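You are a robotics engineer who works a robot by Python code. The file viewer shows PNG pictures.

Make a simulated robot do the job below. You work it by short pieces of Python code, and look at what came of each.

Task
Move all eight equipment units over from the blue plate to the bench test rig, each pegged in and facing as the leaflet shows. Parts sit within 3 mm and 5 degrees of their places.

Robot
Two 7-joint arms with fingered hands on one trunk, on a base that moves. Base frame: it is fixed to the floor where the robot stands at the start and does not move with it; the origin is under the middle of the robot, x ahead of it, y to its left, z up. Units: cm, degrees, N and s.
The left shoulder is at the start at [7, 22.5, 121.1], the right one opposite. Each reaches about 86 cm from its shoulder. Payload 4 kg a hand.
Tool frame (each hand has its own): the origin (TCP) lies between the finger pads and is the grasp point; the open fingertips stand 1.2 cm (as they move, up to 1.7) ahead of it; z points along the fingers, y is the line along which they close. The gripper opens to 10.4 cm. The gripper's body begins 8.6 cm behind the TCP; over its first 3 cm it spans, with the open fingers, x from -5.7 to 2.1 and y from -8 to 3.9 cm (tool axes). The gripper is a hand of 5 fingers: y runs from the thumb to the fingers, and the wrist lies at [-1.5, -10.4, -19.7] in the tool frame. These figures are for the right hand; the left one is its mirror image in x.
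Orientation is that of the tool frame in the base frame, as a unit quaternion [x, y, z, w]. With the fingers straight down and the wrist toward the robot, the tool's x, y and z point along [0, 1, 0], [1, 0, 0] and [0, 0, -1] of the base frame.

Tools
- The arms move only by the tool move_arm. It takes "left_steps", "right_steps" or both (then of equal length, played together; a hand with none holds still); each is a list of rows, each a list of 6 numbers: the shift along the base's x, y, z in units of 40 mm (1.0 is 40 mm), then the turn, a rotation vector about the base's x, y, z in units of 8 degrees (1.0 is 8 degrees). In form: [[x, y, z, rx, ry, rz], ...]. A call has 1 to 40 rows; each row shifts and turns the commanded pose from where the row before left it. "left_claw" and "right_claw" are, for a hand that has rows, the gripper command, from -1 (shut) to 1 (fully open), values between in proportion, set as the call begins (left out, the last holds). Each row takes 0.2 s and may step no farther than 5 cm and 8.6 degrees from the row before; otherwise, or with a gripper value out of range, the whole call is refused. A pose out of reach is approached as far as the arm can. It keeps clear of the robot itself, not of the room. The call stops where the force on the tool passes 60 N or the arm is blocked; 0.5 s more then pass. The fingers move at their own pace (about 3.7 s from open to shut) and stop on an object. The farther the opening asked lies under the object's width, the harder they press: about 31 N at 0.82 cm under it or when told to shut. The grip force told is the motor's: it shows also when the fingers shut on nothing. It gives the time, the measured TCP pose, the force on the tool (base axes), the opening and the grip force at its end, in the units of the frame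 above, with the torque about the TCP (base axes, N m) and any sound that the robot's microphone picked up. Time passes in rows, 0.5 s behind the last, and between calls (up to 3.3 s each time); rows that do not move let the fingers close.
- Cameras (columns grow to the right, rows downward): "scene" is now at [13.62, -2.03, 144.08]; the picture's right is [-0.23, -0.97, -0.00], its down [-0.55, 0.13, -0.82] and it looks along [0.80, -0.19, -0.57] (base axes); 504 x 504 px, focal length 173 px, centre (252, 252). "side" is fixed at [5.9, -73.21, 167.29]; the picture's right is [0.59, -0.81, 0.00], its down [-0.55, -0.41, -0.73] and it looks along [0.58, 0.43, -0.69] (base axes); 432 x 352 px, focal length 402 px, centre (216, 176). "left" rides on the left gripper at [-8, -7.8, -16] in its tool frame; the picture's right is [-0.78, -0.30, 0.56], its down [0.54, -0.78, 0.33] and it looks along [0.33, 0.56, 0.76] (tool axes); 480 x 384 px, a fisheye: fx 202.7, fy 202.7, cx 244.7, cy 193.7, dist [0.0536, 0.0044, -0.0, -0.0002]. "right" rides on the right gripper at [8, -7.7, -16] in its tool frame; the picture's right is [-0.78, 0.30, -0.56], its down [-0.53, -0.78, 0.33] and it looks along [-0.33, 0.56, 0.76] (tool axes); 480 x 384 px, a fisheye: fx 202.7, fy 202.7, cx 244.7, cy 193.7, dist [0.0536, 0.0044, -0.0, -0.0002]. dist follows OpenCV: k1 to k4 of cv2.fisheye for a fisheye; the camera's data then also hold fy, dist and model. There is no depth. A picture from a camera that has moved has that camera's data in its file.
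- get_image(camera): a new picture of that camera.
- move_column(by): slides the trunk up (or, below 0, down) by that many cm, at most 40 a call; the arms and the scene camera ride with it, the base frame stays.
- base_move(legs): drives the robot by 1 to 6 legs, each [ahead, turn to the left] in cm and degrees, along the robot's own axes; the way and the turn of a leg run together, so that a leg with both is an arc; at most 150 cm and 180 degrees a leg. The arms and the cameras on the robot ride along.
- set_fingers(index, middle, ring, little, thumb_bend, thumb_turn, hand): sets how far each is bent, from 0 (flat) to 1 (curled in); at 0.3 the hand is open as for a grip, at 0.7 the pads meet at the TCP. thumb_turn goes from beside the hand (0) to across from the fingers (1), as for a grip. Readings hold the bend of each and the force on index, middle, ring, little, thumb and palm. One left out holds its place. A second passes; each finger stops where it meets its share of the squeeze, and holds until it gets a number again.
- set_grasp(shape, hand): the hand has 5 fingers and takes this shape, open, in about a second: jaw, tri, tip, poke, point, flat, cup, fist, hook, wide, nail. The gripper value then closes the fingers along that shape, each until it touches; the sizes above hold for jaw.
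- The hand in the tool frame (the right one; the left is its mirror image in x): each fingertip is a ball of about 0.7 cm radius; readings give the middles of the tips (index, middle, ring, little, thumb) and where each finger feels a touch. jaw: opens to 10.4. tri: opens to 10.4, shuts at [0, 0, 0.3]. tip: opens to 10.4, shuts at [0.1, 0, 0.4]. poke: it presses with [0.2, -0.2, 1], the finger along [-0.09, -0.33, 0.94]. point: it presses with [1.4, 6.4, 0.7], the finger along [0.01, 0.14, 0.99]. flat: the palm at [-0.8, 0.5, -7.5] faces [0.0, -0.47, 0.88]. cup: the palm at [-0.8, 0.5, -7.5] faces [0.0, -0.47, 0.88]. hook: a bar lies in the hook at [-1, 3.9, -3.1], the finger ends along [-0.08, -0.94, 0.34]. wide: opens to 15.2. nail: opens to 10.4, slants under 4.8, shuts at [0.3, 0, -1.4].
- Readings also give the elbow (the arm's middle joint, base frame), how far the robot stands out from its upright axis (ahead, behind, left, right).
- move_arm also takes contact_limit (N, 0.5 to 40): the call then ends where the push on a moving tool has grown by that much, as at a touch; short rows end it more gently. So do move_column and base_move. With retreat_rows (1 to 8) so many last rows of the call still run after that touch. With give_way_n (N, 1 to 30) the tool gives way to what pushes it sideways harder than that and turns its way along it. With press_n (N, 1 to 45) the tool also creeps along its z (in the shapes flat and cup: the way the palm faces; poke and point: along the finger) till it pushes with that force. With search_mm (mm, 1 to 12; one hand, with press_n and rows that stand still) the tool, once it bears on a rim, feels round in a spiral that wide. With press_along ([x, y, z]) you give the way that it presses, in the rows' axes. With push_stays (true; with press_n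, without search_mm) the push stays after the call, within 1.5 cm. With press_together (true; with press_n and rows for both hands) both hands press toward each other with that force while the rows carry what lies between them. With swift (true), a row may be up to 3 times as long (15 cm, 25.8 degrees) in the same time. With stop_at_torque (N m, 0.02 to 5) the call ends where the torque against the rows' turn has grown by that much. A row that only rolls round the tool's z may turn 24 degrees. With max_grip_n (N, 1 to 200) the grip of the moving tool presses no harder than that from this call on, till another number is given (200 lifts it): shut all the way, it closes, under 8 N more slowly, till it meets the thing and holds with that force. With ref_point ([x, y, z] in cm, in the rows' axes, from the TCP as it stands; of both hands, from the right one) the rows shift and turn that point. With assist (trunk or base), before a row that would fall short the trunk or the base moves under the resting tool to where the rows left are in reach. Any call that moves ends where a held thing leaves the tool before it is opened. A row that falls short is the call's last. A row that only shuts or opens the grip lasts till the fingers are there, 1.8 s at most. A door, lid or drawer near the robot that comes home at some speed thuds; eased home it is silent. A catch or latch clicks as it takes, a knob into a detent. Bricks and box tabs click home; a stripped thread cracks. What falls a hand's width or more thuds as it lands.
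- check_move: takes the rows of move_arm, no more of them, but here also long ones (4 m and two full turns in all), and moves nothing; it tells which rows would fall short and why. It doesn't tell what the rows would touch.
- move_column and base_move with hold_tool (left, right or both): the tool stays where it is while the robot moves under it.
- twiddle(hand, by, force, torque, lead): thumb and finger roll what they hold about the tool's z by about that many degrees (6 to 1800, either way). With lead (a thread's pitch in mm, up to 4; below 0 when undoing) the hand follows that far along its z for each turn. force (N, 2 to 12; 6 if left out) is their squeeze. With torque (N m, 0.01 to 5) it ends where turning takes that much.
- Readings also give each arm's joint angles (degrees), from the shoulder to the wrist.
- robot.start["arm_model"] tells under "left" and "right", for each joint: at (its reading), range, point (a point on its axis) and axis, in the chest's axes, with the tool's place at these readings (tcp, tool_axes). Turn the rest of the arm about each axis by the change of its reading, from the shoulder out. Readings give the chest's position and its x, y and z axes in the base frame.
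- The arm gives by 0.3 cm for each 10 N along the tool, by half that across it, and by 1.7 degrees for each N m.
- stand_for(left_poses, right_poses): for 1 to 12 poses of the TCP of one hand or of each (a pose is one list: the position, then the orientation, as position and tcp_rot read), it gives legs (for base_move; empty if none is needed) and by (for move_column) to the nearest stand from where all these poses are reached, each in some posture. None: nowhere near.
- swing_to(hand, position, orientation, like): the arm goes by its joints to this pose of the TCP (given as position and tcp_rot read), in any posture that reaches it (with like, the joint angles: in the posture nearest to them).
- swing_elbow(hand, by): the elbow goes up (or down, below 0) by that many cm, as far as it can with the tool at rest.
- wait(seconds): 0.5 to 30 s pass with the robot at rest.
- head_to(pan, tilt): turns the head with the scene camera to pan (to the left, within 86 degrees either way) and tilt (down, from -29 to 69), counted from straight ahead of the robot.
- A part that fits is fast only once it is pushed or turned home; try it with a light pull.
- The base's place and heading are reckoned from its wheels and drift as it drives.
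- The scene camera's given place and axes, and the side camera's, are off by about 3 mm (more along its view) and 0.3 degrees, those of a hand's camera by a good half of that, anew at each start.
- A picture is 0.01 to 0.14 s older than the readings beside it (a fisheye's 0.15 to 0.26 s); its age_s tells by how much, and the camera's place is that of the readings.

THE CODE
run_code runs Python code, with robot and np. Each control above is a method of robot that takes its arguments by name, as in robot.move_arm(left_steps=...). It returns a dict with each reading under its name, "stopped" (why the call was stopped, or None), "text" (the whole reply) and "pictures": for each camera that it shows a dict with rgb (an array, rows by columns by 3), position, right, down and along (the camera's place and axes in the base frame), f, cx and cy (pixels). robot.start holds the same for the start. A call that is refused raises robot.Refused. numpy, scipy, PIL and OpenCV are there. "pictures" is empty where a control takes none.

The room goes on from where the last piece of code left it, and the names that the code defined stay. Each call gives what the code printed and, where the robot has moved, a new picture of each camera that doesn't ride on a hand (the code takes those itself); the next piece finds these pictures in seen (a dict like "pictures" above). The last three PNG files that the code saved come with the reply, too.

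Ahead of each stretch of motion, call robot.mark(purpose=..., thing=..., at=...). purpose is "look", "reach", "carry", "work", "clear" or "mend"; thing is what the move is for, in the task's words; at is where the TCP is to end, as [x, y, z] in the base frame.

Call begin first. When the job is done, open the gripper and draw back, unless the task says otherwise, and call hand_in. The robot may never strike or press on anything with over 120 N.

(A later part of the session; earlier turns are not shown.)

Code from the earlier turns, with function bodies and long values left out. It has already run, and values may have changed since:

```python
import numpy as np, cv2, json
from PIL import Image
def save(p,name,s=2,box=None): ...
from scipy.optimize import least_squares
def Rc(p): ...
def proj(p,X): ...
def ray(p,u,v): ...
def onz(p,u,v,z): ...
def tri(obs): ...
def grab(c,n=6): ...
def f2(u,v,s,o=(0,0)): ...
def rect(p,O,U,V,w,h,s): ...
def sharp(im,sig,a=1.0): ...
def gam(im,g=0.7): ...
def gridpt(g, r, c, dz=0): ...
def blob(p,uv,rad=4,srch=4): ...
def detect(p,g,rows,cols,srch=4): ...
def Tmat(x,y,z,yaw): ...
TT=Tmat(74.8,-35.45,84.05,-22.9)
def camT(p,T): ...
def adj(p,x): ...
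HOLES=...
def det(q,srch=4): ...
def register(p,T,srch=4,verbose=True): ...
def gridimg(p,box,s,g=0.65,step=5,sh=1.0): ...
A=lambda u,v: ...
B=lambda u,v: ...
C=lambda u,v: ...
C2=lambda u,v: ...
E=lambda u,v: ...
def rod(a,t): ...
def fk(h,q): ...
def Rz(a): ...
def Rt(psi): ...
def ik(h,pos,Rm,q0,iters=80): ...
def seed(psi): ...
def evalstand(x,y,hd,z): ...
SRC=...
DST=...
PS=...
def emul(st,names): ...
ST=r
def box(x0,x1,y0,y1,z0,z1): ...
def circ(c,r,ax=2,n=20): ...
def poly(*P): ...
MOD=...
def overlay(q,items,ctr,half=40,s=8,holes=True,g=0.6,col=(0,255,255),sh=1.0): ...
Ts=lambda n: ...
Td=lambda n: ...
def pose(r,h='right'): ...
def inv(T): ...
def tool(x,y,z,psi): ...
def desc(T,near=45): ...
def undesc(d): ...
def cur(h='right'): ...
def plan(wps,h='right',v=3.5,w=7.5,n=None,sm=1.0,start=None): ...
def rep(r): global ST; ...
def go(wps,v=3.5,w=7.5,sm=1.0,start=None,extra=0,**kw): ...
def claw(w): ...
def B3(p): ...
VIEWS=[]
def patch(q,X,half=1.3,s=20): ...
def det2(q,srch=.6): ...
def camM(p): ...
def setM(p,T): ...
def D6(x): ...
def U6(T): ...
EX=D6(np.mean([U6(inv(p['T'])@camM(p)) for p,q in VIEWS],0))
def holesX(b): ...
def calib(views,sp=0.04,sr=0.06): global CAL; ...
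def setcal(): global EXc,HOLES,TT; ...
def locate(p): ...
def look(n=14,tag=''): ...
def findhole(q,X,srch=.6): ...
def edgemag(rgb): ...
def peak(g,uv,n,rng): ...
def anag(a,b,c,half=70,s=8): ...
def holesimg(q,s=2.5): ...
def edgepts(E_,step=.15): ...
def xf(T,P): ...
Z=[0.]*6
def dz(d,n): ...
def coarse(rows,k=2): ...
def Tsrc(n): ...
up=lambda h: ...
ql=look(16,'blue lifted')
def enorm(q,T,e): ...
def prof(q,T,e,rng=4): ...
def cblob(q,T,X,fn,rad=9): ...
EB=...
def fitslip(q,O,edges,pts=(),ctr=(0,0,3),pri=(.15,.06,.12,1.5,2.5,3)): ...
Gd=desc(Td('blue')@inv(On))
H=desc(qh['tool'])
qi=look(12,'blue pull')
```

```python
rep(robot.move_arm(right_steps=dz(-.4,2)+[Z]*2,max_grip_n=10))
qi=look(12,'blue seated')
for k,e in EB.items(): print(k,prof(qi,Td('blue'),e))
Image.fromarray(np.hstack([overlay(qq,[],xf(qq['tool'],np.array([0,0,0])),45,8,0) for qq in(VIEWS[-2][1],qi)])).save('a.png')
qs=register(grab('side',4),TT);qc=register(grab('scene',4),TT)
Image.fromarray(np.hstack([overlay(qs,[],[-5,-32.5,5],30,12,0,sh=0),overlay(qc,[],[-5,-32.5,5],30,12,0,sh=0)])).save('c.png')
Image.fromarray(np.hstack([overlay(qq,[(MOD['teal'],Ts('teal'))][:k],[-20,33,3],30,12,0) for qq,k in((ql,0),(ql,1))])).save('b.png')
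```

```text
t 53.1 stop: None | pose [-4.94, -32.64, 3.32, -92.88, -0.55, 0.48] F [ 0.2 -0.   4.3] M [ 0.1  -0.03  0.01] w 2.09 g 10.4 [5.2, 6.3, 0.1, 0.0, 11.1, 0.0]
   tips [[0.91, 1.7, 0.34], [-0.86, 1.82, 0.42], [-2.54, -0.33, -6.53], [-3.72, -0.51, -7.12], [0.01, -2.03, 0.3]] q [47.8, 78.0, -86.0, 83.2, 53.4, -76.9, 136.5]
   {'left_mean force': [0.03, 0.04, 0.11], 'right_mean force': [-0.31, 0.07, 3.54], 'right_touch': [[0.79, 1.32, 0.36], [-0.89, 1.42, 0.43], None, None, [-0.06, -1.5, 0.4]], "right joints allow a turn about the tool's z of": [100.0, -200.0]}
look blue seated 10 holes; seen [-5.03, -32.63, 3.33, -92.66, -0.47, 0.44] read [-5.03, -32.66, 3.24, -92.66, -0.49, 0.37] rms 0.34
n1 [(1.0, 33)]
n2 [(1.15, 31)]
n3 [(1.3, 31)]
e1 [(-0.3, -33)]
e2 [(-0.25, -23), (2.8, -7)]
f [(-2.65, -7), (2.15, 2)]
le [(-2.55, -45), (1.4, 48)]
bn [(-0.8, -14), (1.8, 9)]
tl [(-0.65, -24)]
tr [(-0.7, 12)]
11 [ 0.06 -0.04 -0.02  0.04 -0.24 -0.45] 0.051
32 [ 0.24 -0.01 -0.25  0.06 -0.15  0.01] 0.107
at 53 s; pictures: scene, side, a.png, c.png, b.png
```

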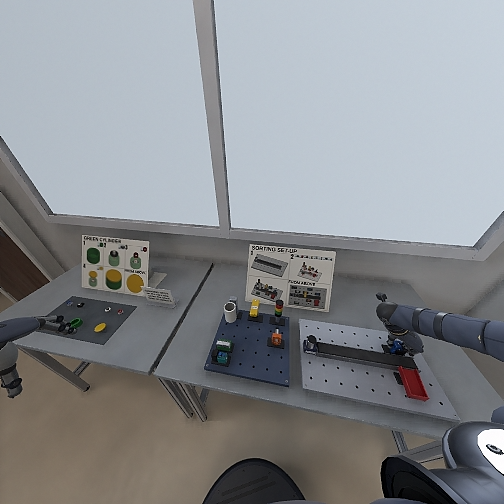

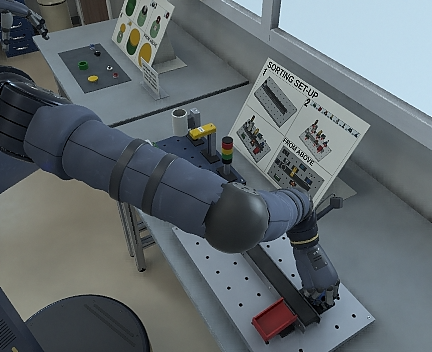

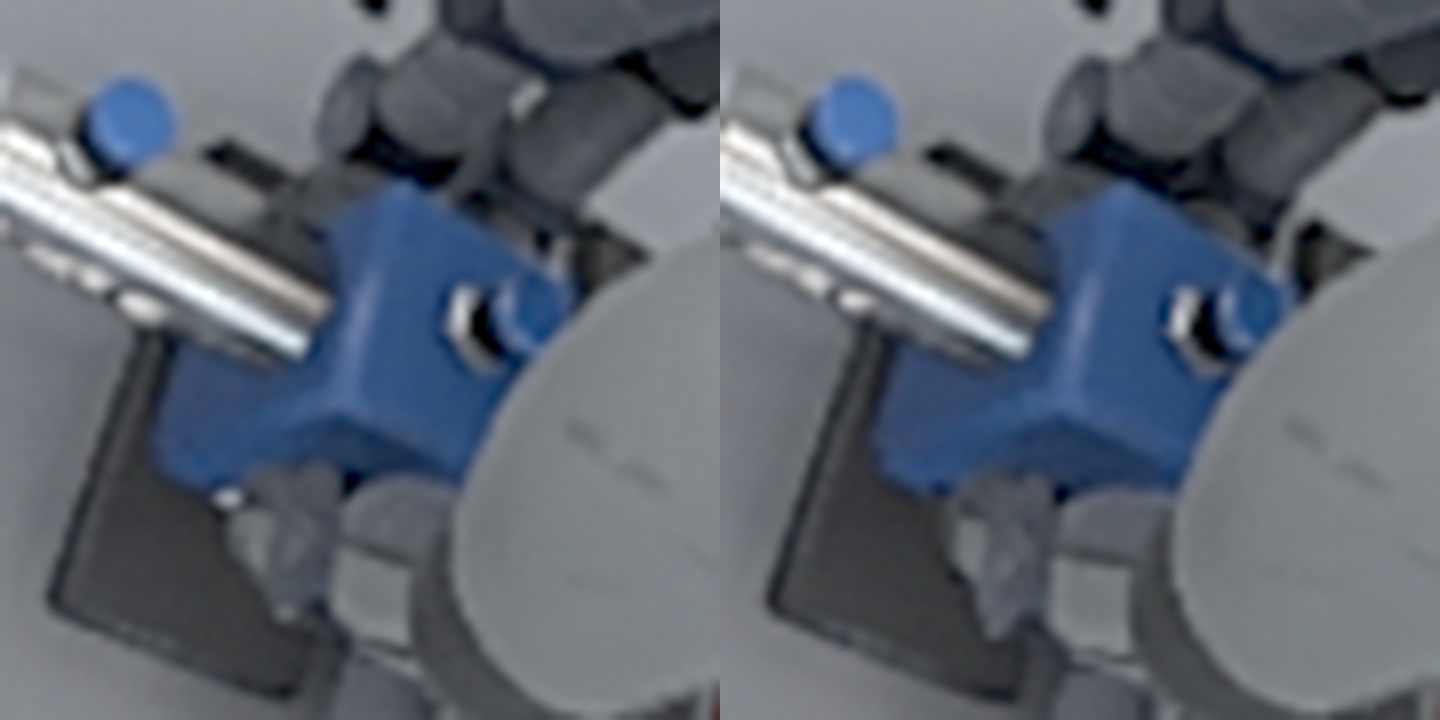

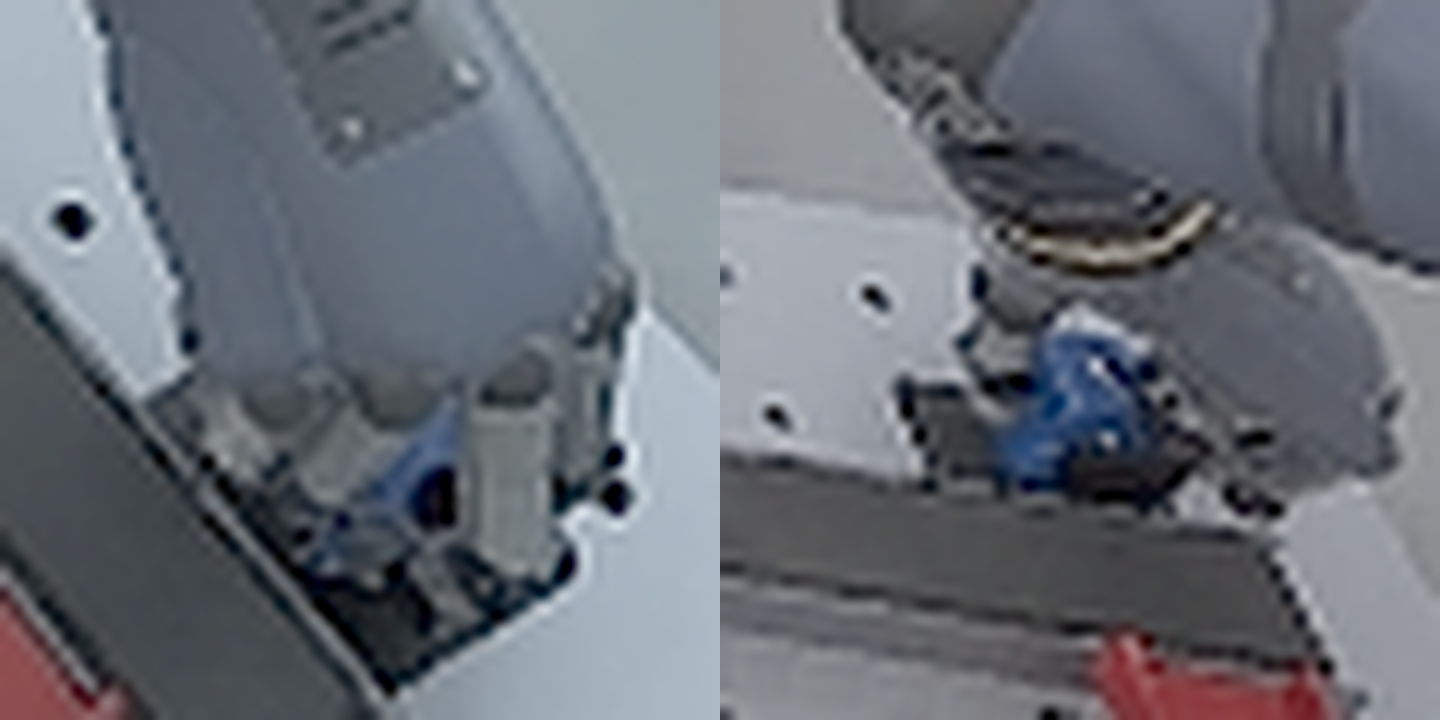

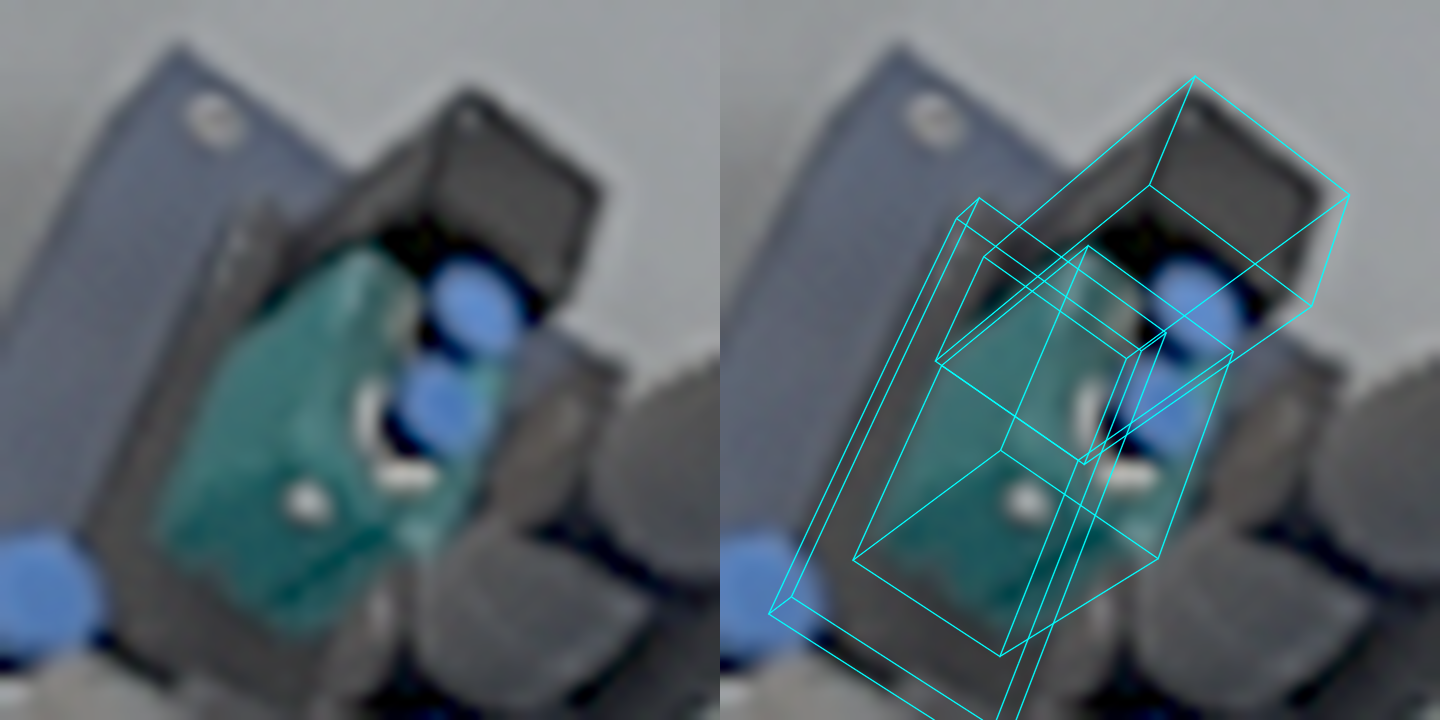

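```python
def chk(wps,start=None):
    W=[cur() if start is None else start]+[np.r_[p,0,0][:6] for p in wps];rows=[]
    for a,b in zip(W[:-1],W[1:]): rows.append([float(x) for x in np.r_[TT[:3,:3]@(b[:3]-a[:3])/4,0,0,(b[3]-a[3])/8]])
    t=robot.check_move(right_steps=rows)['text'];return t[:t.find('right fingertips')].strip()
for n,a,b in [('green',90,-90),('green',0,180),('green',180,0),('teal',180,0),('teal',0,180),('teal',90,-90),('orange',90,-90)]:
    s,d=SRC[n],DST[n]
    print(n,a,b,chk([[-5,-32.5,11,-92],[-18,-5,15,(a-92)/2],[*s,10,a],[*s,2,a],[*s,10,a],[-18,(s[1]+d[1])/2,13,(a+b)/2],[*d,10,b],[*d,1,b]]))
```

```text
green 90 -90 right hand would fall short: row 2, 3, 7 (row 2: joint 4 at its end (1 is at the shoulder); short by 2.9 cm and 8.0 degrees; another posture of the arm reaches the last pose; with assist the robot looks for a place from which the rows are in reach)
green 0 180 every row is in reach
green 180 0 every row is in reach
teal 180 0 every row is in reach
teal 0 180 right hand would fall short: row 7, 8 (row 7: joint 7 at its end (1 is at the shoulder); short by 0.8 cm and 2.0 degrees; the last pose is in reach with the trunk moved by -5.0 cm; with assist the robot looks for a place from which the rows are in reach)
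teal 90 -90 right hand would fall short: row 2, 3 (row 2: joint 4 at its end (1 is at the shoulder); short by 2.9 cm and 8.0 degrees; another posture of the arm reaches the last pose; with assist the robot looks for a place from which the rows are in reach)
orange 90 -90 right hand would fall short: row 2, 3 (row 2: joint 4 at its end (1 is at the shoulder); short by 2.9 cm and 8.0 degrees; another posture of the arm reaches the last pose; with assist the robot looks for a place from which the rows are in reach)
at 53 s; pictures: scene, side
```

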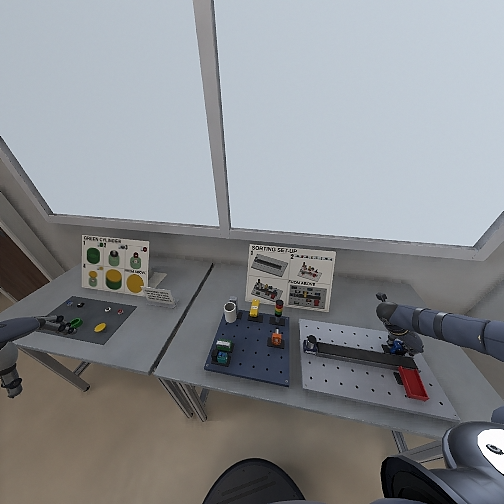

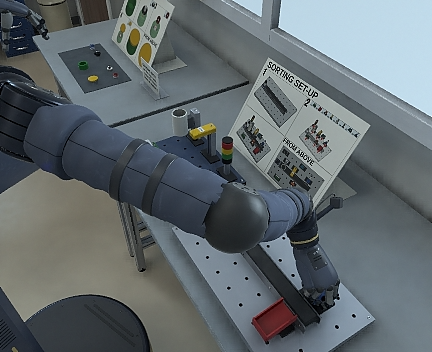

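```python
s,d=SRC['green'],DST['green']
pre=[[-5,-32.5,11,-92],[-13,-8,12,5],[-15,22,12,70],[*s,9,90],[*s,1.8,90],[*s,8,90]]
for tz in(0,4):
  for tail in ([[-18,14,9.5,55],[-14,-10,11,-30],[-17,-11,8,-75],[*d,4.8,-90],[*d,1,-90],[*d,1,-100]],[[-18,14,9.5,55],[-18,-8,8,-20],[*d,5,-90],[*d,7,-100]]):
    w_=np.array(pre+tail,float);w_[:,2]-=tz;print(tz,chk(w_))
```

```text
0 every row is in reach
0 right hand would fall short: row 10 (row 10: joint 6, 7 at its end (1 is at the shoulder); short by 1.9 cm and 10.0 degrees; another posture of the arm reaches the last pose; with assist the robot looks for a place from which the rows are in reach)
4 every row is in reach
4 every row is in reach
at 53 s; pictures: scene, side
```

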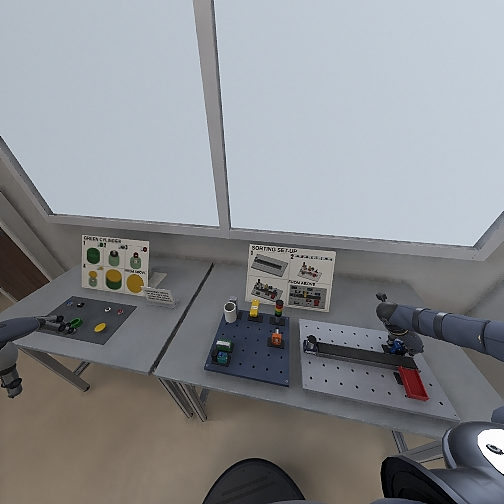

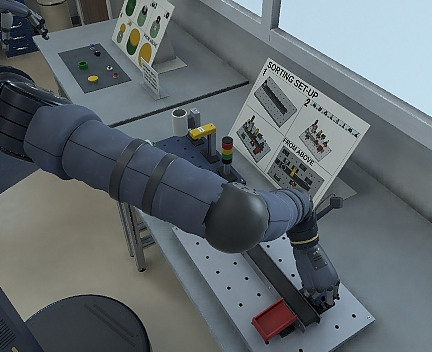

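```python
w_=np.array([[-5,-32.5,11,-92],[-13,-8,12,20],[-20,33,10,180],[-20,33,2,180],[-20,33,9,180],[-16,0,12,90],[0,-22.5,10,0],[0,-22.5,2,0],[0,-22.5,18,0],[-2,33,18,90],[-2,33,9,90]],float);w_[:,2]-=5;print(chk(w_))
H=desc(qi['tool'])-up(.15)
robot.mark(purpose='clear',thing='blue pusher unit',at=B3(H+up(5)))
rep(robot.move_arm(right_steps=[Z],right_claw=claw(4.8)))
rep(robot.move_column(by=5))
robot.mark(purpose='reach',thing='green terminal unit',at=B3([-15,33,2.05]))
rows=plan([[-5,-32.5,11,-92],[-13,-8,13,5],[-15,22,12,75],[-15,33,10,90],[-15,33,7.5,90]],v=[2,4,4,3,1.5],w=8)+[Z]
print(len(rows),robot.check_move(right_steps=rows)['text'][:200])
```

```text
every row is in reach
t 55.5 stop: None | pose [-4.91, -32.63, 3.33, -92.52, -0.44, 0.5] F [-1.   0.   0.5] M [0.   0.02 0.  ] w 4.71 g 0.0 [0.0, 0.1, 0.0, 0.1, 0.0, 0.0]
   tips [[0.8, 3.14, 0.4], [-0.91, 3.12, 0.28], [-2.39, -0.71, -5.56], [-3.68, -0.78, -6.17], [-0.04, -3.15, 0.26]] q [47.9, 78.1, -85.9, 83.3, 53.4, -77.0, 136.3]
   {'left_mean force': [0.11, -0.08, -0.04], 'right_mean force': [-0.1, -0.12, 0.49], "right joints allow a turn about the tool's z of": [100.0, -200.0]}
t 56.7 stop: None | pose [-4.82, -32.59, 8.19, -92.52, -0.46, 0.61] F [-0.   0.5  0.7] M [0.01 0.   0.  ] w 4.71 g 0.0 [0.0, 0.0, 0.1, 0.1, 0.0, 0.0]
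   tips [[0.8, 3.14, 0.4], [-0.91, 3.12, 0.28], [-2.39, -0.71, -5.56], [-3.68, -0.78, -6.17], [-0.04, -3.15, 0.26]] q [47.5, 77.9, -85.7, 83.2, 53.4, -76.9, 136.4]
33 every row is in reach
right fingertips at the last pose, as now bent (base frame): [[74.4, 3.6, 91.4], [76.0, 3.0, 91.4], [75.9, -1.2, 97.4], [77.0, -1.7, 98.0], [72.6, -2.5, 91.5]]
at 57 s; pictures: scene, side
```

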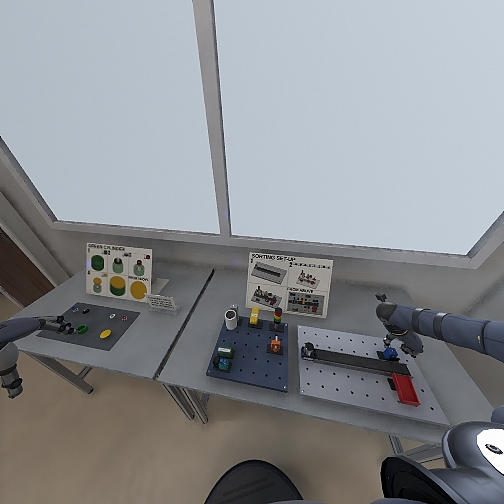

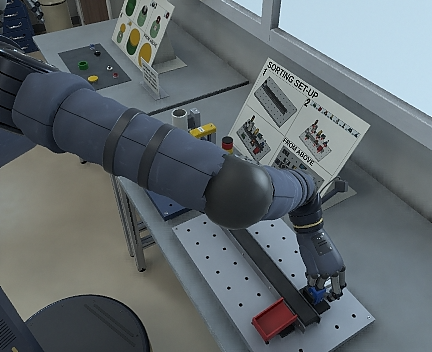

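```python
def locate(p):
    T0=inv(TT)@camM(p)@inv(EX);T=T0
    for it in range(3):
        if it<2: d=det2(setM(p,T@EXc),.6 if it==0 else .3)
        else:
            e=np.linalg.norm(s.fun[:-6].reshape(-1,2),axis=1)*.08;d=[x for x,k in zip(d,e) if k<.35]
        if not d: break
        X=np.array([HOLES[i] for i,b in d]);B_=np.array([b for i,b in d])
        f=lambda e:np.r_[(proj(setM(p,T0@D6(e)@EXc),X)-B_).ravel()/.08,e[:3]/.12,e[3:]/.1]
        s=least_squares(f,np.zeros(6),loss='soft_l1',f_scale=1.5);T=T0@D6(s.x)
    p['d']=d;q=setM(p,T@EXc);q['tool']=T
    print('look',p.get('tag'),len(d),'holes; seen',desc(T).round(2).tolist(),'read',desc(T0).round(2).tolist(),'rms',(np.sqrt(np.mean(s.fun[:-6]**2))*.08).round(2) if d else None)
    return q
qb=look(12,'blue done')
Image.fromarray(overlay(qb,[(MOD['blue'],Td('blue')),(MOD['red'],Td('red'))],[-7,-32.5,3],60,9)).save('a.png')
rep(robot.move_arm(right_steps=rows,right_claw=claw(7.0)))
qa=look(14,'green above')
al=[(MOD[n],Ts(n)) for n in('green','teal')]
Image.fromarray(np.hstack([overlay(qa,a_,[-17,33,3],45,8) for a_ in([],al)])).save('b.png')
```

```text
look blue done 12 holes; seen [-5.01, -32.6, 8.29, -92.58, -0.45, 0.58] read [-5.04, -32.55, 8.17, -92.61, -0.45, 0.62] rms 0.06
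t 63.4 stop: None | pose [-14.92, 33.04, 7.71, 90.07, -0.14, 0.09] F [-0.1  0.6  0. ] M [-0.02  0.04  0.01] w 7.05 g 0.1 [0.1, 0.1, 0.1, 0.0, 0.1, 0.0]
   tips [[0.75, 4.22, 0.4], [-0.98, 4.21, 0.36], [-2.39, -0.71, -5.56], [-3.68, -0.78, -6.17], [0.0, -4.35, 0.32]] q [70.7, 23.7, -108.5, 84.0, 73.0, -26.2, 0.5]
   {"right joints allow a turn about the tool's z of": [0.0, 0.0]}
look green above 11 holes; seen [-15.0, 32.96, 7.72, 90.12, -0.24, 0.14] read [-15.13, 33.04, 7.7, 90.07, -0.23, 0.07] rms 0.05
at 63 s; pictures: scene, side, a.png, b.png
```

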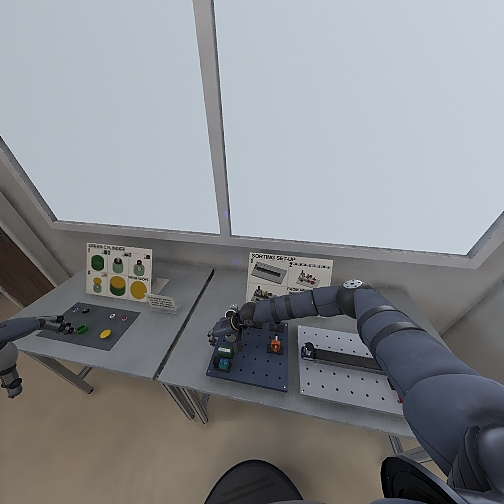

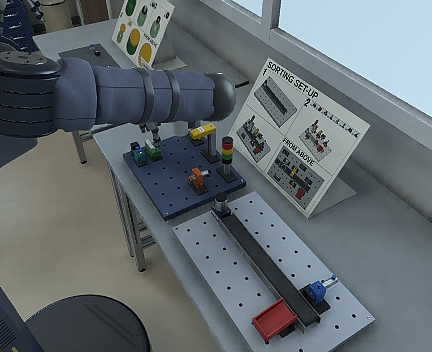

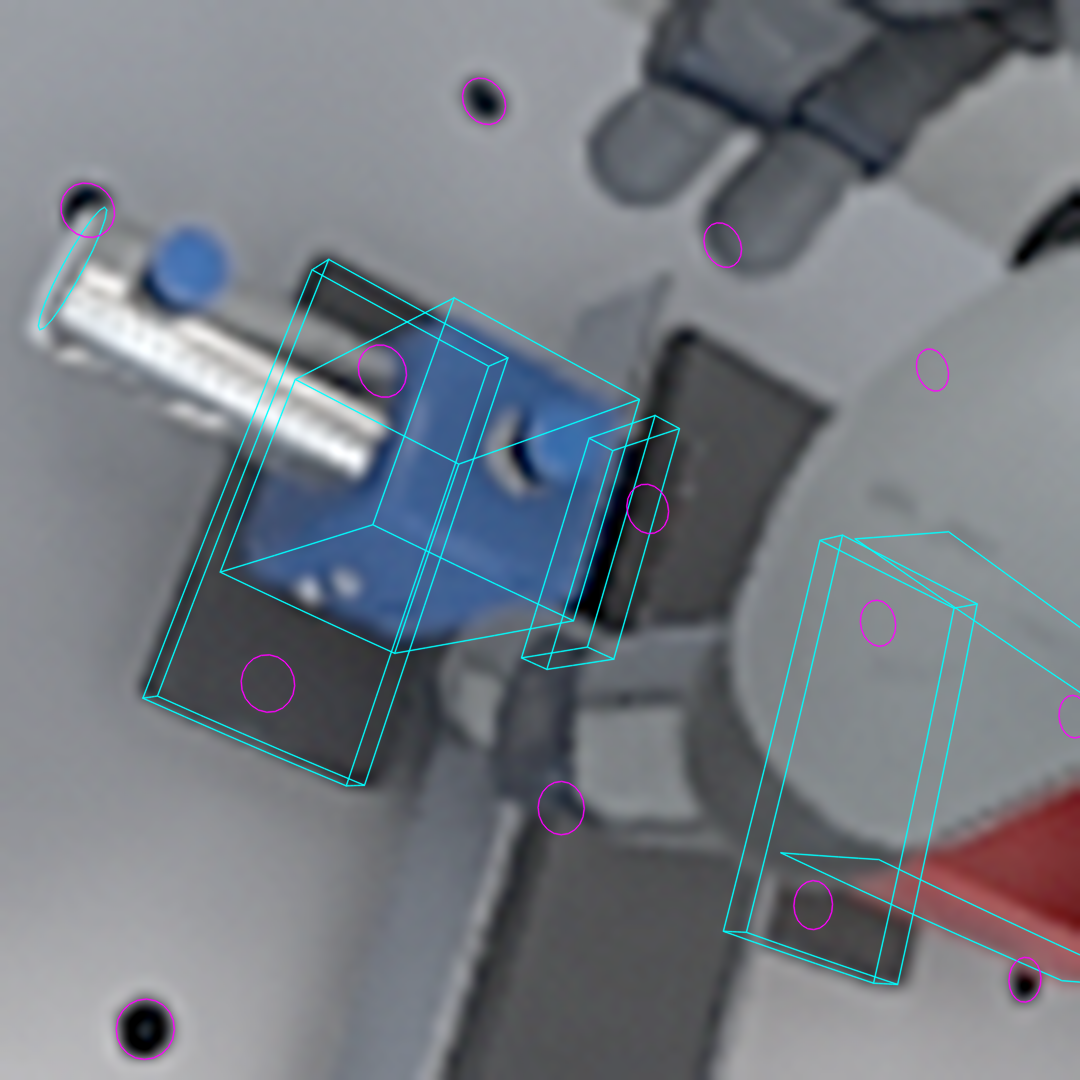

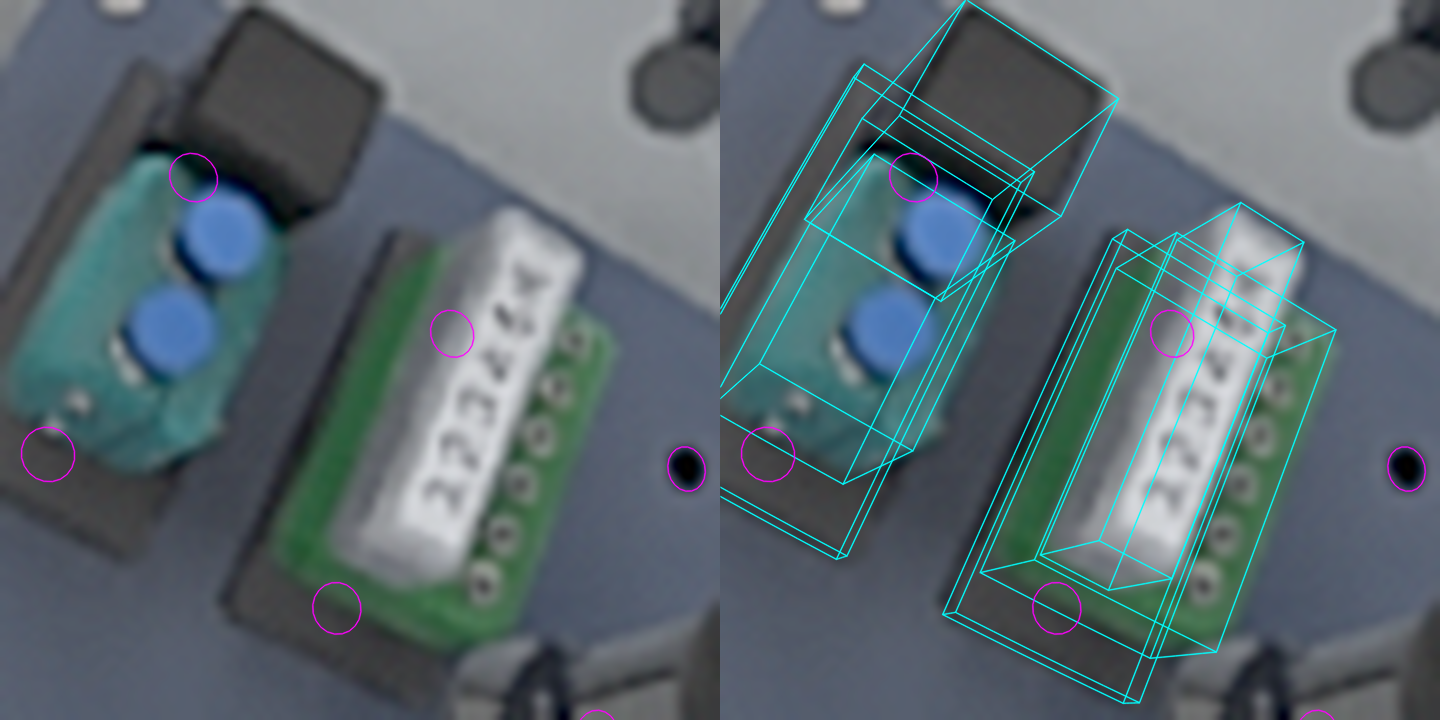

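```python
H=desc(qa['tool']);Gn=np.array([-14.97,33,2.1,90,0,0]);d=DST['green']
print(chk([Gn,Gn+up(6.5),[-18,18,9.5,60],[-18,-2,9.5,0],[-18,-9,7.5,-60],[*d,5,-90],[*d,1,-90],[*d,1,-98],[*d,9,-92]],H))
r1=plan([Gn+up(3.5),Gn],v=1.4,sm=.6,start=H)
t=robot.check_move(right_steps=r1)['text'];print(t[:150])
if t.startswith('every'):
    rep(robot.move_arm(right_steps=r1))
    rep(robot.move_arm(right_steps=[Z],right_claw=-1,max_grip_n=12))
    qg=look(16,'green grip')
    Image.fromarray(np.hstack([overlay(qg,a_,[-15.5,33,2],50,7) for a_ in([],al)])).save('b.png')
```

```text
every row is in reach
every row is in reach
right fingertips at the last pose, as now bent (base frame): [[74.9, 4.7, 85.8], [76.4, 4.0, 85.8], [75.9, -1.2, 91.8], [77.0, -
t 65.1 stop: None | pose [-15.09, 33.01, 2.16, 90.07, 0.27, -0.18] F [-0.4 -0.5  0.4] M [0.03 0.   0.02] w 7.05 g 0.0 [0.0, 0.1, 0.0, 0.0, 0.0, 0.0]
   tips [[0.75, 4.22, 0.4], [-0.98, 4.21, 0.36], [-2.39, -0.71, -5.56], [-3.68, -0.78, -6.17], [0.0, -4.35, 0.32]] q [64.3, 20.4, -109.1, 75.0, 74.8, -21.0, -5.9]
   {"right joints allow a turn about the tool's z of": [0.0, 0.0]}
t 66.8 stop: None | pose [-15.03, 33.16, 2.24, 89.82, 0.41, -0.27] F [-0.4  2.   2.7] M [ 0.04  0.04 -0.02] w 5.04 g 11.6 [5.4, 6.4, 0.0, 0.0, 9.9, 0.1]
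   tips [[0.91, 3.2, 0.4], [-0.97, 3.48, 0.39], [-2.44, -0.76, -5.96], [-3.56, -0.79, -6.58], [0.06, -3.29, 0.31]] q [64.3, 20.4, -109.0, 75.2, 74.5, -21.0, -5.5]
   {'left_mean force': [0.08, 0.24, 0.12], 'right_mean force': [0.26, 0.97, 1.44], 'right_touch': [[1.37, 3.41, 1.21], [-0.64, 3.44, 1.21], None, None, [-0.33, -3.44, 1.01]], "right joints allow a turn about the tool's z of": [0.0, 0.0]}
look green grip 9 holes; seen [-15.04, 33.05, 2.15, 90.01, 0.33, -0.22] read [-15.19, 33.08, 2.19, 90.01, 0.28, -0.2] rms 0.05
at 67 s; pictures: scene, side, b.png
```

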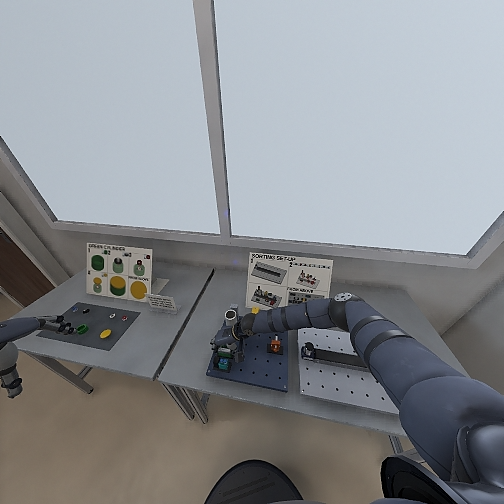

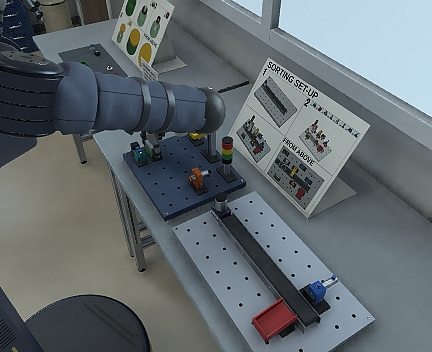

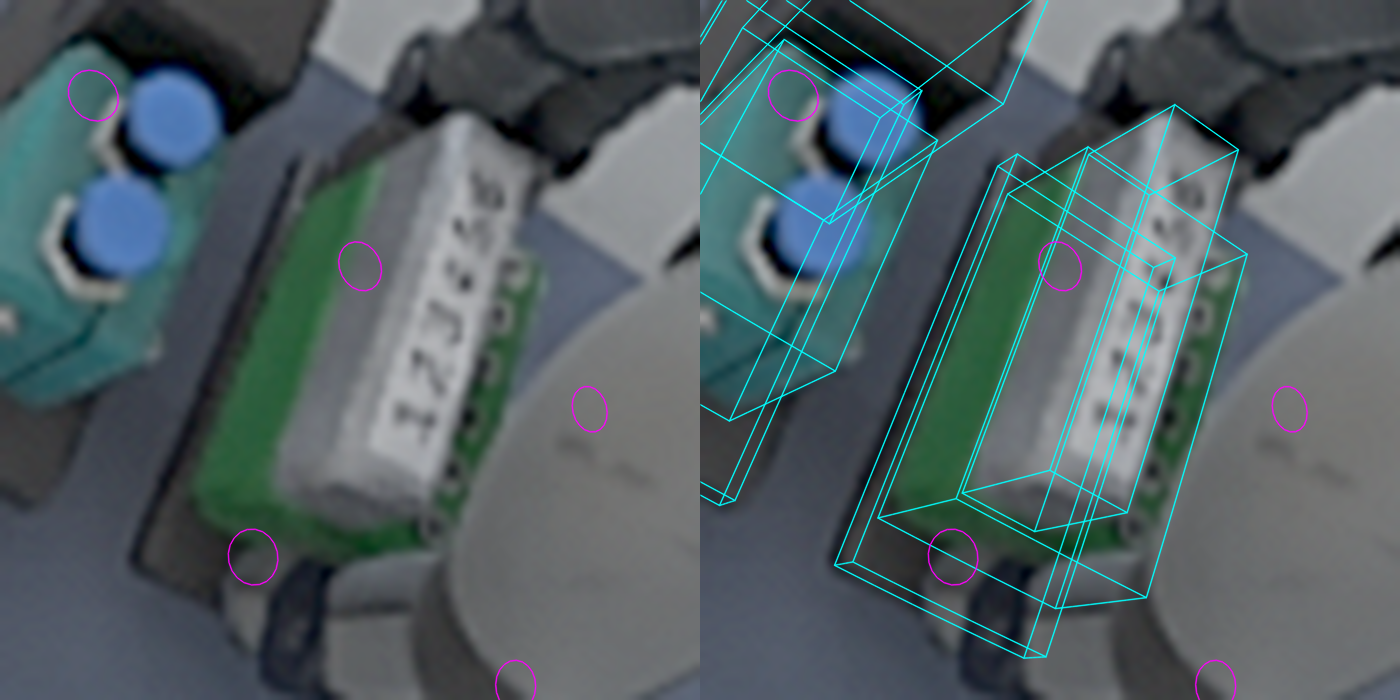

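```python
robot.mark(purpose='mend',thing='green terminal unit',at=B3([-15,33,2.45]))
rep(robot.move_arm(right_steps=[Z]+dz(.35,1),right_claw=claw(5.7)))
rep(robot.move_arm(right_steps=[Z],right_claw=-1,max_grip_n=12))
qg=look(16,'green grip')
Image.fromarray(np.hstack([overlay(qg,a_,[-15.5,33,2],50,7) for a_ in([],al)])).save('b.png')
```

```text
t 68.1 stop: None | pose [-15.09, 33.03, 2.43, 89.95, 0.27, -0.18] F [-0.1  0.1 -0.6] M [0.02 0.01 0.03] w 5.78 g 0.0 [0.0, 0.1, 0.1, 0.1, 0.0, 0.0]
   tips [[0.93, 3.59, 0.33], [-0.89, 3.59, 0.4], [-2.5, -0.8, -5.54], [-3.66, -0.88, -6.21], [-0.04, -3.68, 0.23]] q [64.5, 20.6, -108.9, 75.5, 74.1, -21.4, -5.1]
   {"right joints allow a turn about the tool's z of": [0.0, 0.0]}
t 69.4 stop: None | pose [-15.08, 33.03, 2.45, 89.95, 0.38, -0.16] F [ 1.  -0.6  0.3] M [0.01 0.01 0.01] w 4.57 g 11.7 [6.0, 6.0, 0.0, 0.0, 12.0, 0.0]
   tips [[0.88, 2.99, 0.39], [-0.98, 2.96, 0.42], [-2.41, -0.75, -5.99], [-3.48, -0.81, -6.61], [-0.02, -3.25, 0.28]] q [64.5, 20.6, -108.9, 75.6, 74.3, -21.3, -5.4]
   {'left_mean force': [0.05, 0.38, -0.16], 'right_mean force': [0.07, -0.08, 0.03], 'right_touch': [[0.94, 2.55, 0.43], [-0.93, 2.51, 0.48], None, None, [0.02, -2.68, 0.32]], "right joints allow a turn about the tool's z of": [0.0, 0.0]}
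look green grip 9 holes; seen [-15.0, 32.96, 2.36, 90.05, 0.23, -0.21] read [-15.06, 33.01, 2.43, 89.99, 0.27, -0.25] rms 0.06
at 69 s; pictures: scene, side, b.png
```

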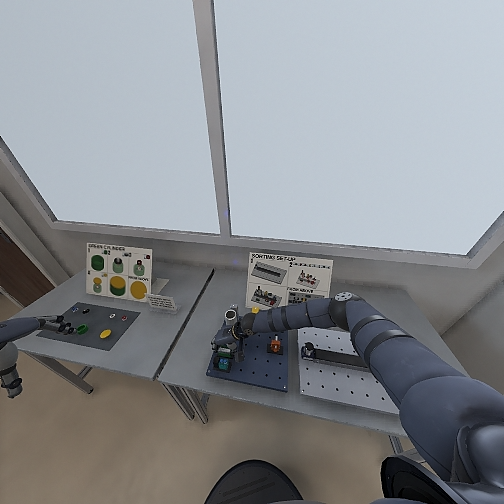

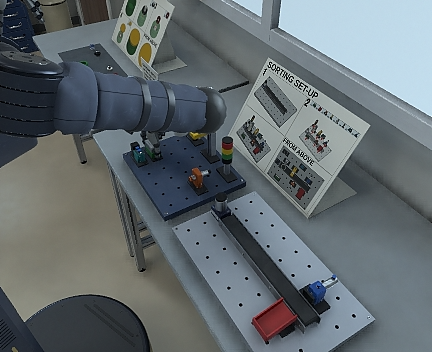

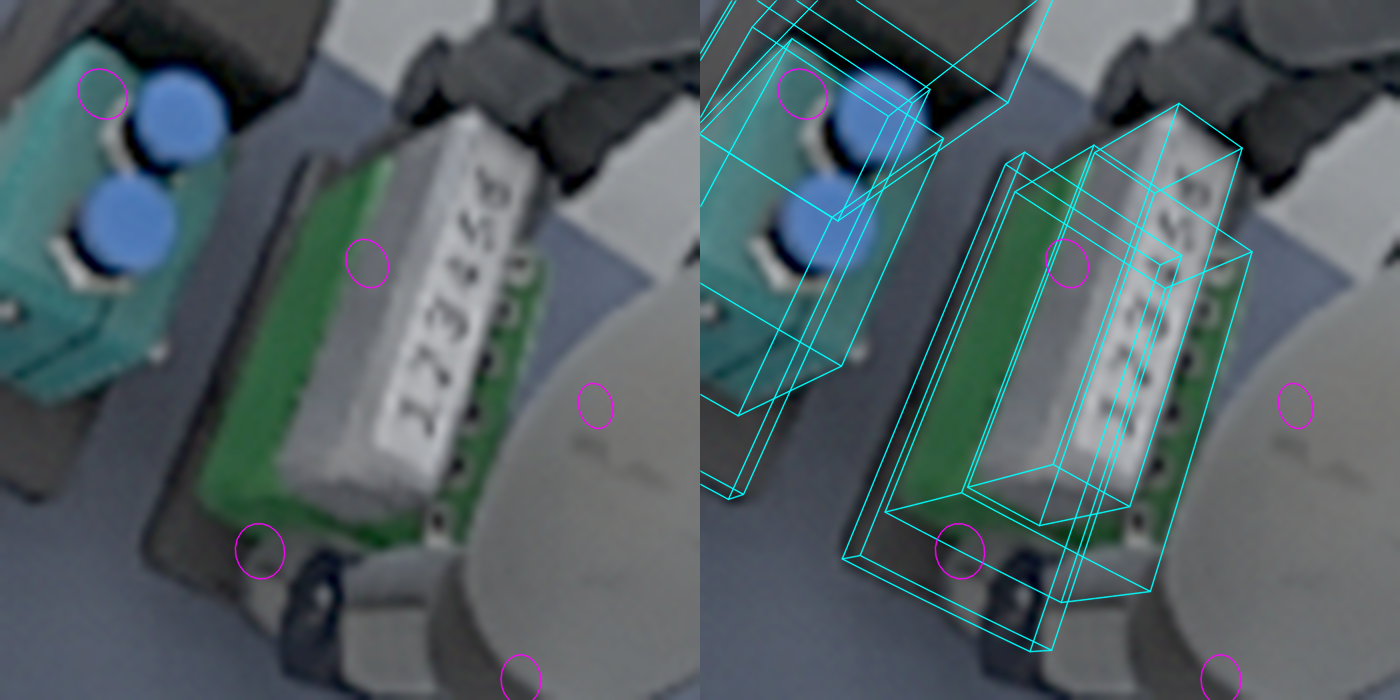

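```python
G=desc(qg['tool']);Og=inv(qg['tool'])@Tsrc('green');PS['green']=(90,-90,2.4);Gd=desc(Td('green')@inv(Og));print(Gd.round(2))
robot.mark(purpose='carry',thing='green terminal unit',at=B3(Gd))
go([G+up(1.5),G+up(5)],v=[.6,1.6],sm=.6,start=G)
ql=look(16,'green lifted')
def track(qa_,qb_,T,Xs,h=6):
    out=[]
    ga,gb=[cv2.GaussianBlur(q_['rgb'].astype(np.float32).mean(2),(0,0),.6) for q_ in(qa_,qb_)]
    for X in Xs:
        c=proj(qa_,xf(T,np.array(X,float)));yy,xx=np.mgrid[-h:h+.1:.125,-h:h+.1:.125].astype(np.float32);m=h+5;y2,x2=np.mgrid[-m:m+.1:.125,-m:m+.1:.125].astype(np.float32)
        a=cv2.remap(ga,xx+np.float32(c[0]),yy+np.float32(c[1]),cv2.INTER_LANCZOS4);b=cv2.remap(gb,x2+np.float32(c[0]),y2+np.float32(c[1]),cv2.INTER_LANCZOS4)
        r=cv2.matchTemplate(b,a,cv2.TM_CCOEFF_NORMED);j,i=np.unravel_index(r.argmax(),r.shape);d=np.array([i/8-5,j/8-5]);out.append((X,d));print('  pt',X,d,r.max().round(2))
    return out
PG=[[-.9,-1.6,4.8],[-.9,0,4.8],[-.9,1.5,4.8]]
track(qg,ql,qg['tool']@Og,PG,4)
EG={'n1':([-1.7,-3.0,0],[-1.7,-1.5,0]),'n2':([-1.7,-.8,0],[-1.7,.8,0]),'n3':([-1.7,1.5,0],[-1.7,2.9,0]),'e1':([-1.4,-3.4,0],[-.6,-3.4,0]),'g1':([-1.4,-2.2,.8],[-1.4,-.8,.8]),'g2':([-1.4,.6,.8],[-1.4,2,.8])}
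for k,e in EG.items(): print(k,*[prof(qq,qq['tool']@Og,e) for qq in(qg,ql)])
Image.fromarray(anag(qg,ql,proj(qg,[-15,33,3]),60,9)).save('a.png')
```

```text
[-19.97  -7.46   2.4  -89.96  -0.23   0.21]
t 71.2 stop: None | pose [-15.06, 32.86, 7.42, 89.95, 0.27, -0.18] F [-0.6 -0.1 -1.4] M [-0.01 -0.03 -0.01] w 4.58 g 11.6 [5.9, 6.0, 0.0, 0.1, 11.9, 0.0]
   tips [[0.88, 2.99, 0.39], [-0.98, 2.96, 0.42], [-2.49, -0.42, -6.55], [-3.68, -0.57, -7.13], [-0.02, -3.25, 0.28]] q [69.7, 23.8, -107.9, 83.8, 71.5, -25.8, 0.9]
   {'right_touch': [[0.9, 2.49, 0.46], [-0.82, 2.52, 0.45], None, None, [-0.01, -2.7, 0.34]], "right joints allow a turn about the tool's z of": [0.0, 0.0]}
look green lifted 10 holes; seen [-15.09, 32.96, 7.31, 90.07, 0.22, -0.19] read [-14.92, 32.96, 7.35, 89.96, 0.16, -0.27] rms 0.04
  pt [-0.9, -1.6, 4.8] [-0.5  0. ] 0.94
  pt [-0.9, 0, 4.8] [-0.625  0.125] 0.92
  pt [-0.9, 1.5, 4.8] [-0.625  0.   ] 0.9
n1 [(-3.2, -4), (-2.0, -4), (0.6, 14)] [(0.5, 19)]
n2 [(-3.2, -10), (0.45, 15)] [(-3.4, -13), (1.85, 13)]
n3 [(-3.3, 5), (-1.5, -11), (0.6, 15)] [(0.45, 34)]
e1 [(-0.9, -11)] [(-1.3, -19)]
g1 [(1.65, -12)] [(1.65, -17)]
g2 [(1.2, -7), (3.5, -7)] [(1.35, -12)]
at 71 s; pictures: scene, side, a.png
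```

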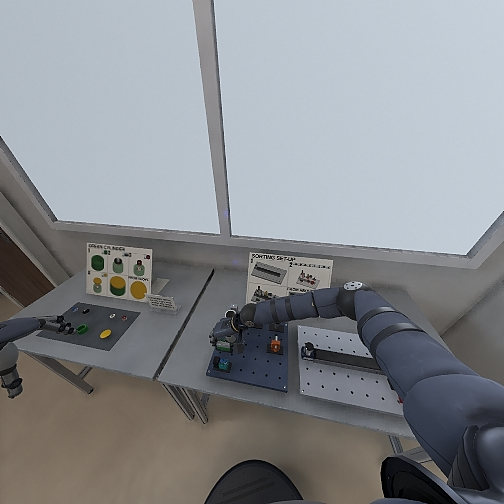

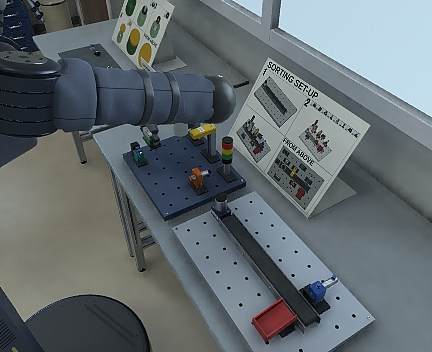

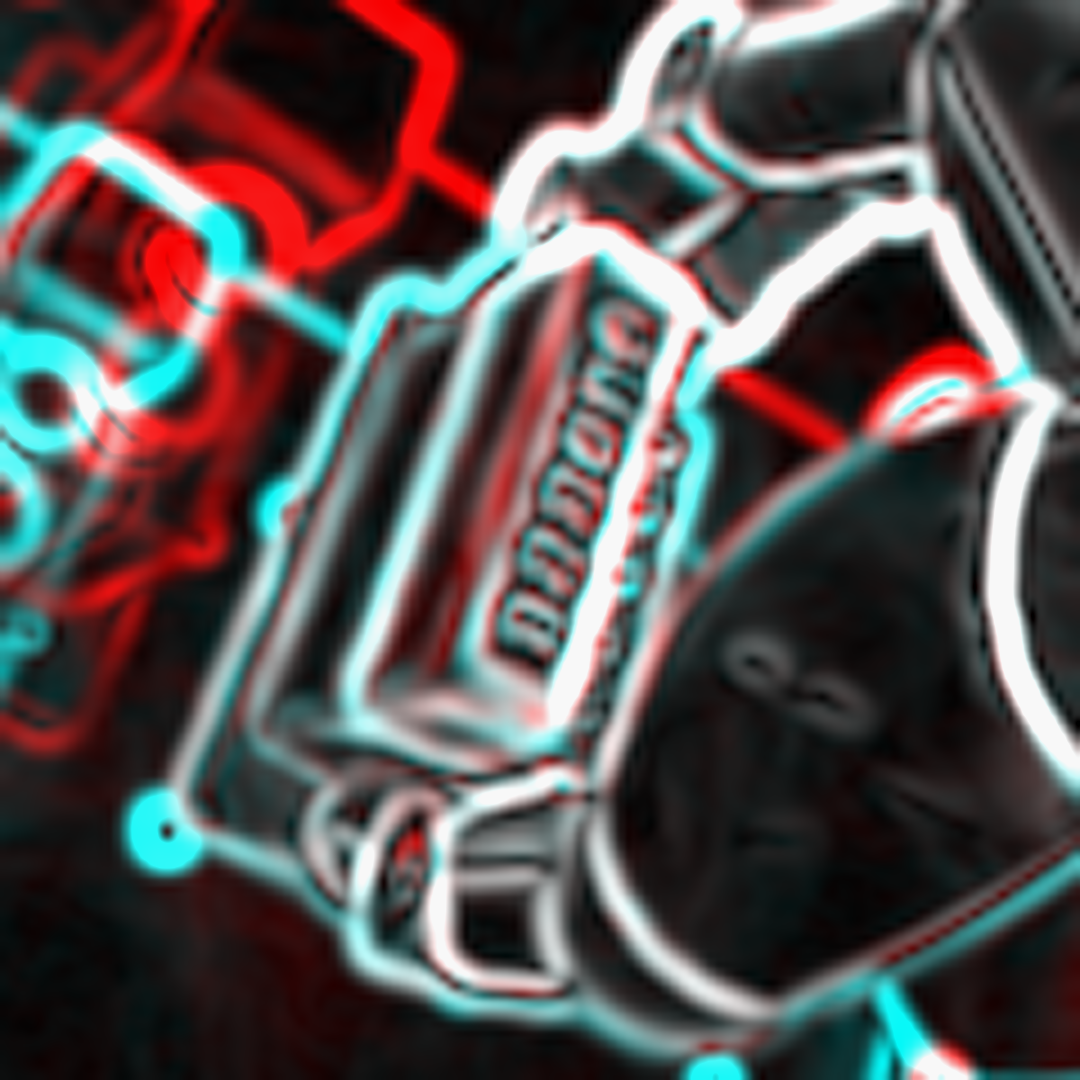

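```python
rows=plan([[-16,26,8.3,76],[-18,12,8.8,30],[-18,-3,8.3,-35],Gd+up(3.8),Gd+up(2.6)],v=[3,3.5,3.5,3,1.2],w=8,sm=1,start=G+up(5))+[Z]
t=robot.check_move(right_steps=rows)['text'];print(len(rows),t[:200])
if t.startswith('every'):
    rep(robot.move_arm(right_steps=rows))
    qh=look(16,'green hover')
    tp=track(qg,qh,qg['tool']@Og,PG,4)
    for k,e in EG.items(): print(k,*[prof(qq,qq['tool']@Og,e) for qq in(qg,ql,qh)])
    Image.fromarray(anag(qg,qh,proj(qg,[-15,33,3]),60,9)).save('a.png')
    Image.fromarray(overlay(qh,[(MOD['green'],qh['tool']@Og)],(qh['tool']@Og@[0,0,3,1])[:3],60,9)).save('b.png')
```

```text
30 every row is in reach
right fingertips at the last pose, as now bent (base frame): [[53.1, -37.9, 88.7], [51.5, -37.2, 88.7], [51.4, -33.4, 95.7], [50.3, -32.7, 96.2], [54.8, -31.8, 88.8]]
t 77.2 stop: None | pose [-20.08, -7.33, 5.03, -90.41, -0.07, 0.34] F [-0.6  0.2 -0.3] M [ 0.   -0.01  0.01] w 4.58 g 11.8 [5.9, 6.0, 0.0, 0.0, 11.8, 0.0]
   tips [[0.88, 2.99, 0.39], [-0.98, 2.96, 0.42], [-2.49, -0.42, -6.55], [-3.68, -0.57, -7.13], [-0.02, -3.25, 0.28]] q [16.1, 51.9, -55.9, 113.1, 32.8, -114.5, 164.8]
   {'right_touch': [[0.87, 2.54, 0.41], [-0.95, 2.52, 0.35], None, None, [-0.03, -2.74, 0.29]], "right joints allow a turn about the tool's z of": [10.0, -150.0]}
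look green hover 23 holes; seen [-20.05, -7.36, 5.1, -90.01, -0.03, 0.17] read [-20.11, -7.43, 4.97, -90.24, -0.01, 0.34] rms 0.08
  pt [-0.9, -1.6, 4.8] [-0.5   -0.125] 0.93
  pt [-0.9, 0, 4.8] [-0.625  0.125] 0.89
  pt [-0.9, 1.5, 4.8] [-1.125 -0.125] 0.78
n1 [(-3.2, -4), (-2.0, -4), (0.6, 14)] [(0.5, 19)] [(0.5, 37)]
n2 [(-3.2, -10), (0.45, 15)] [(-3.4, -13), (1.85, 13)] [(0.45, 37)]
n3 [(-3.3, 5), (-1.5, -11), (0.6, 15)] [(0.45, 34)] [(-3.45, -16), (0.25, 46)]
e1 [(-0.9, -11)] [(-1.3, -19)] [(-1.2, -37), (1.9, -11)]
g1 [(1.65, -12)] [(1.65, -17)] [(1.35, -17), (3.05, 9)]
g2 [(1.2, -7), (3.5, -7)] [(1.35, -12)] [(1.5, -22)]
at 77 s; pictures: scene, side, a.png, b.png
```

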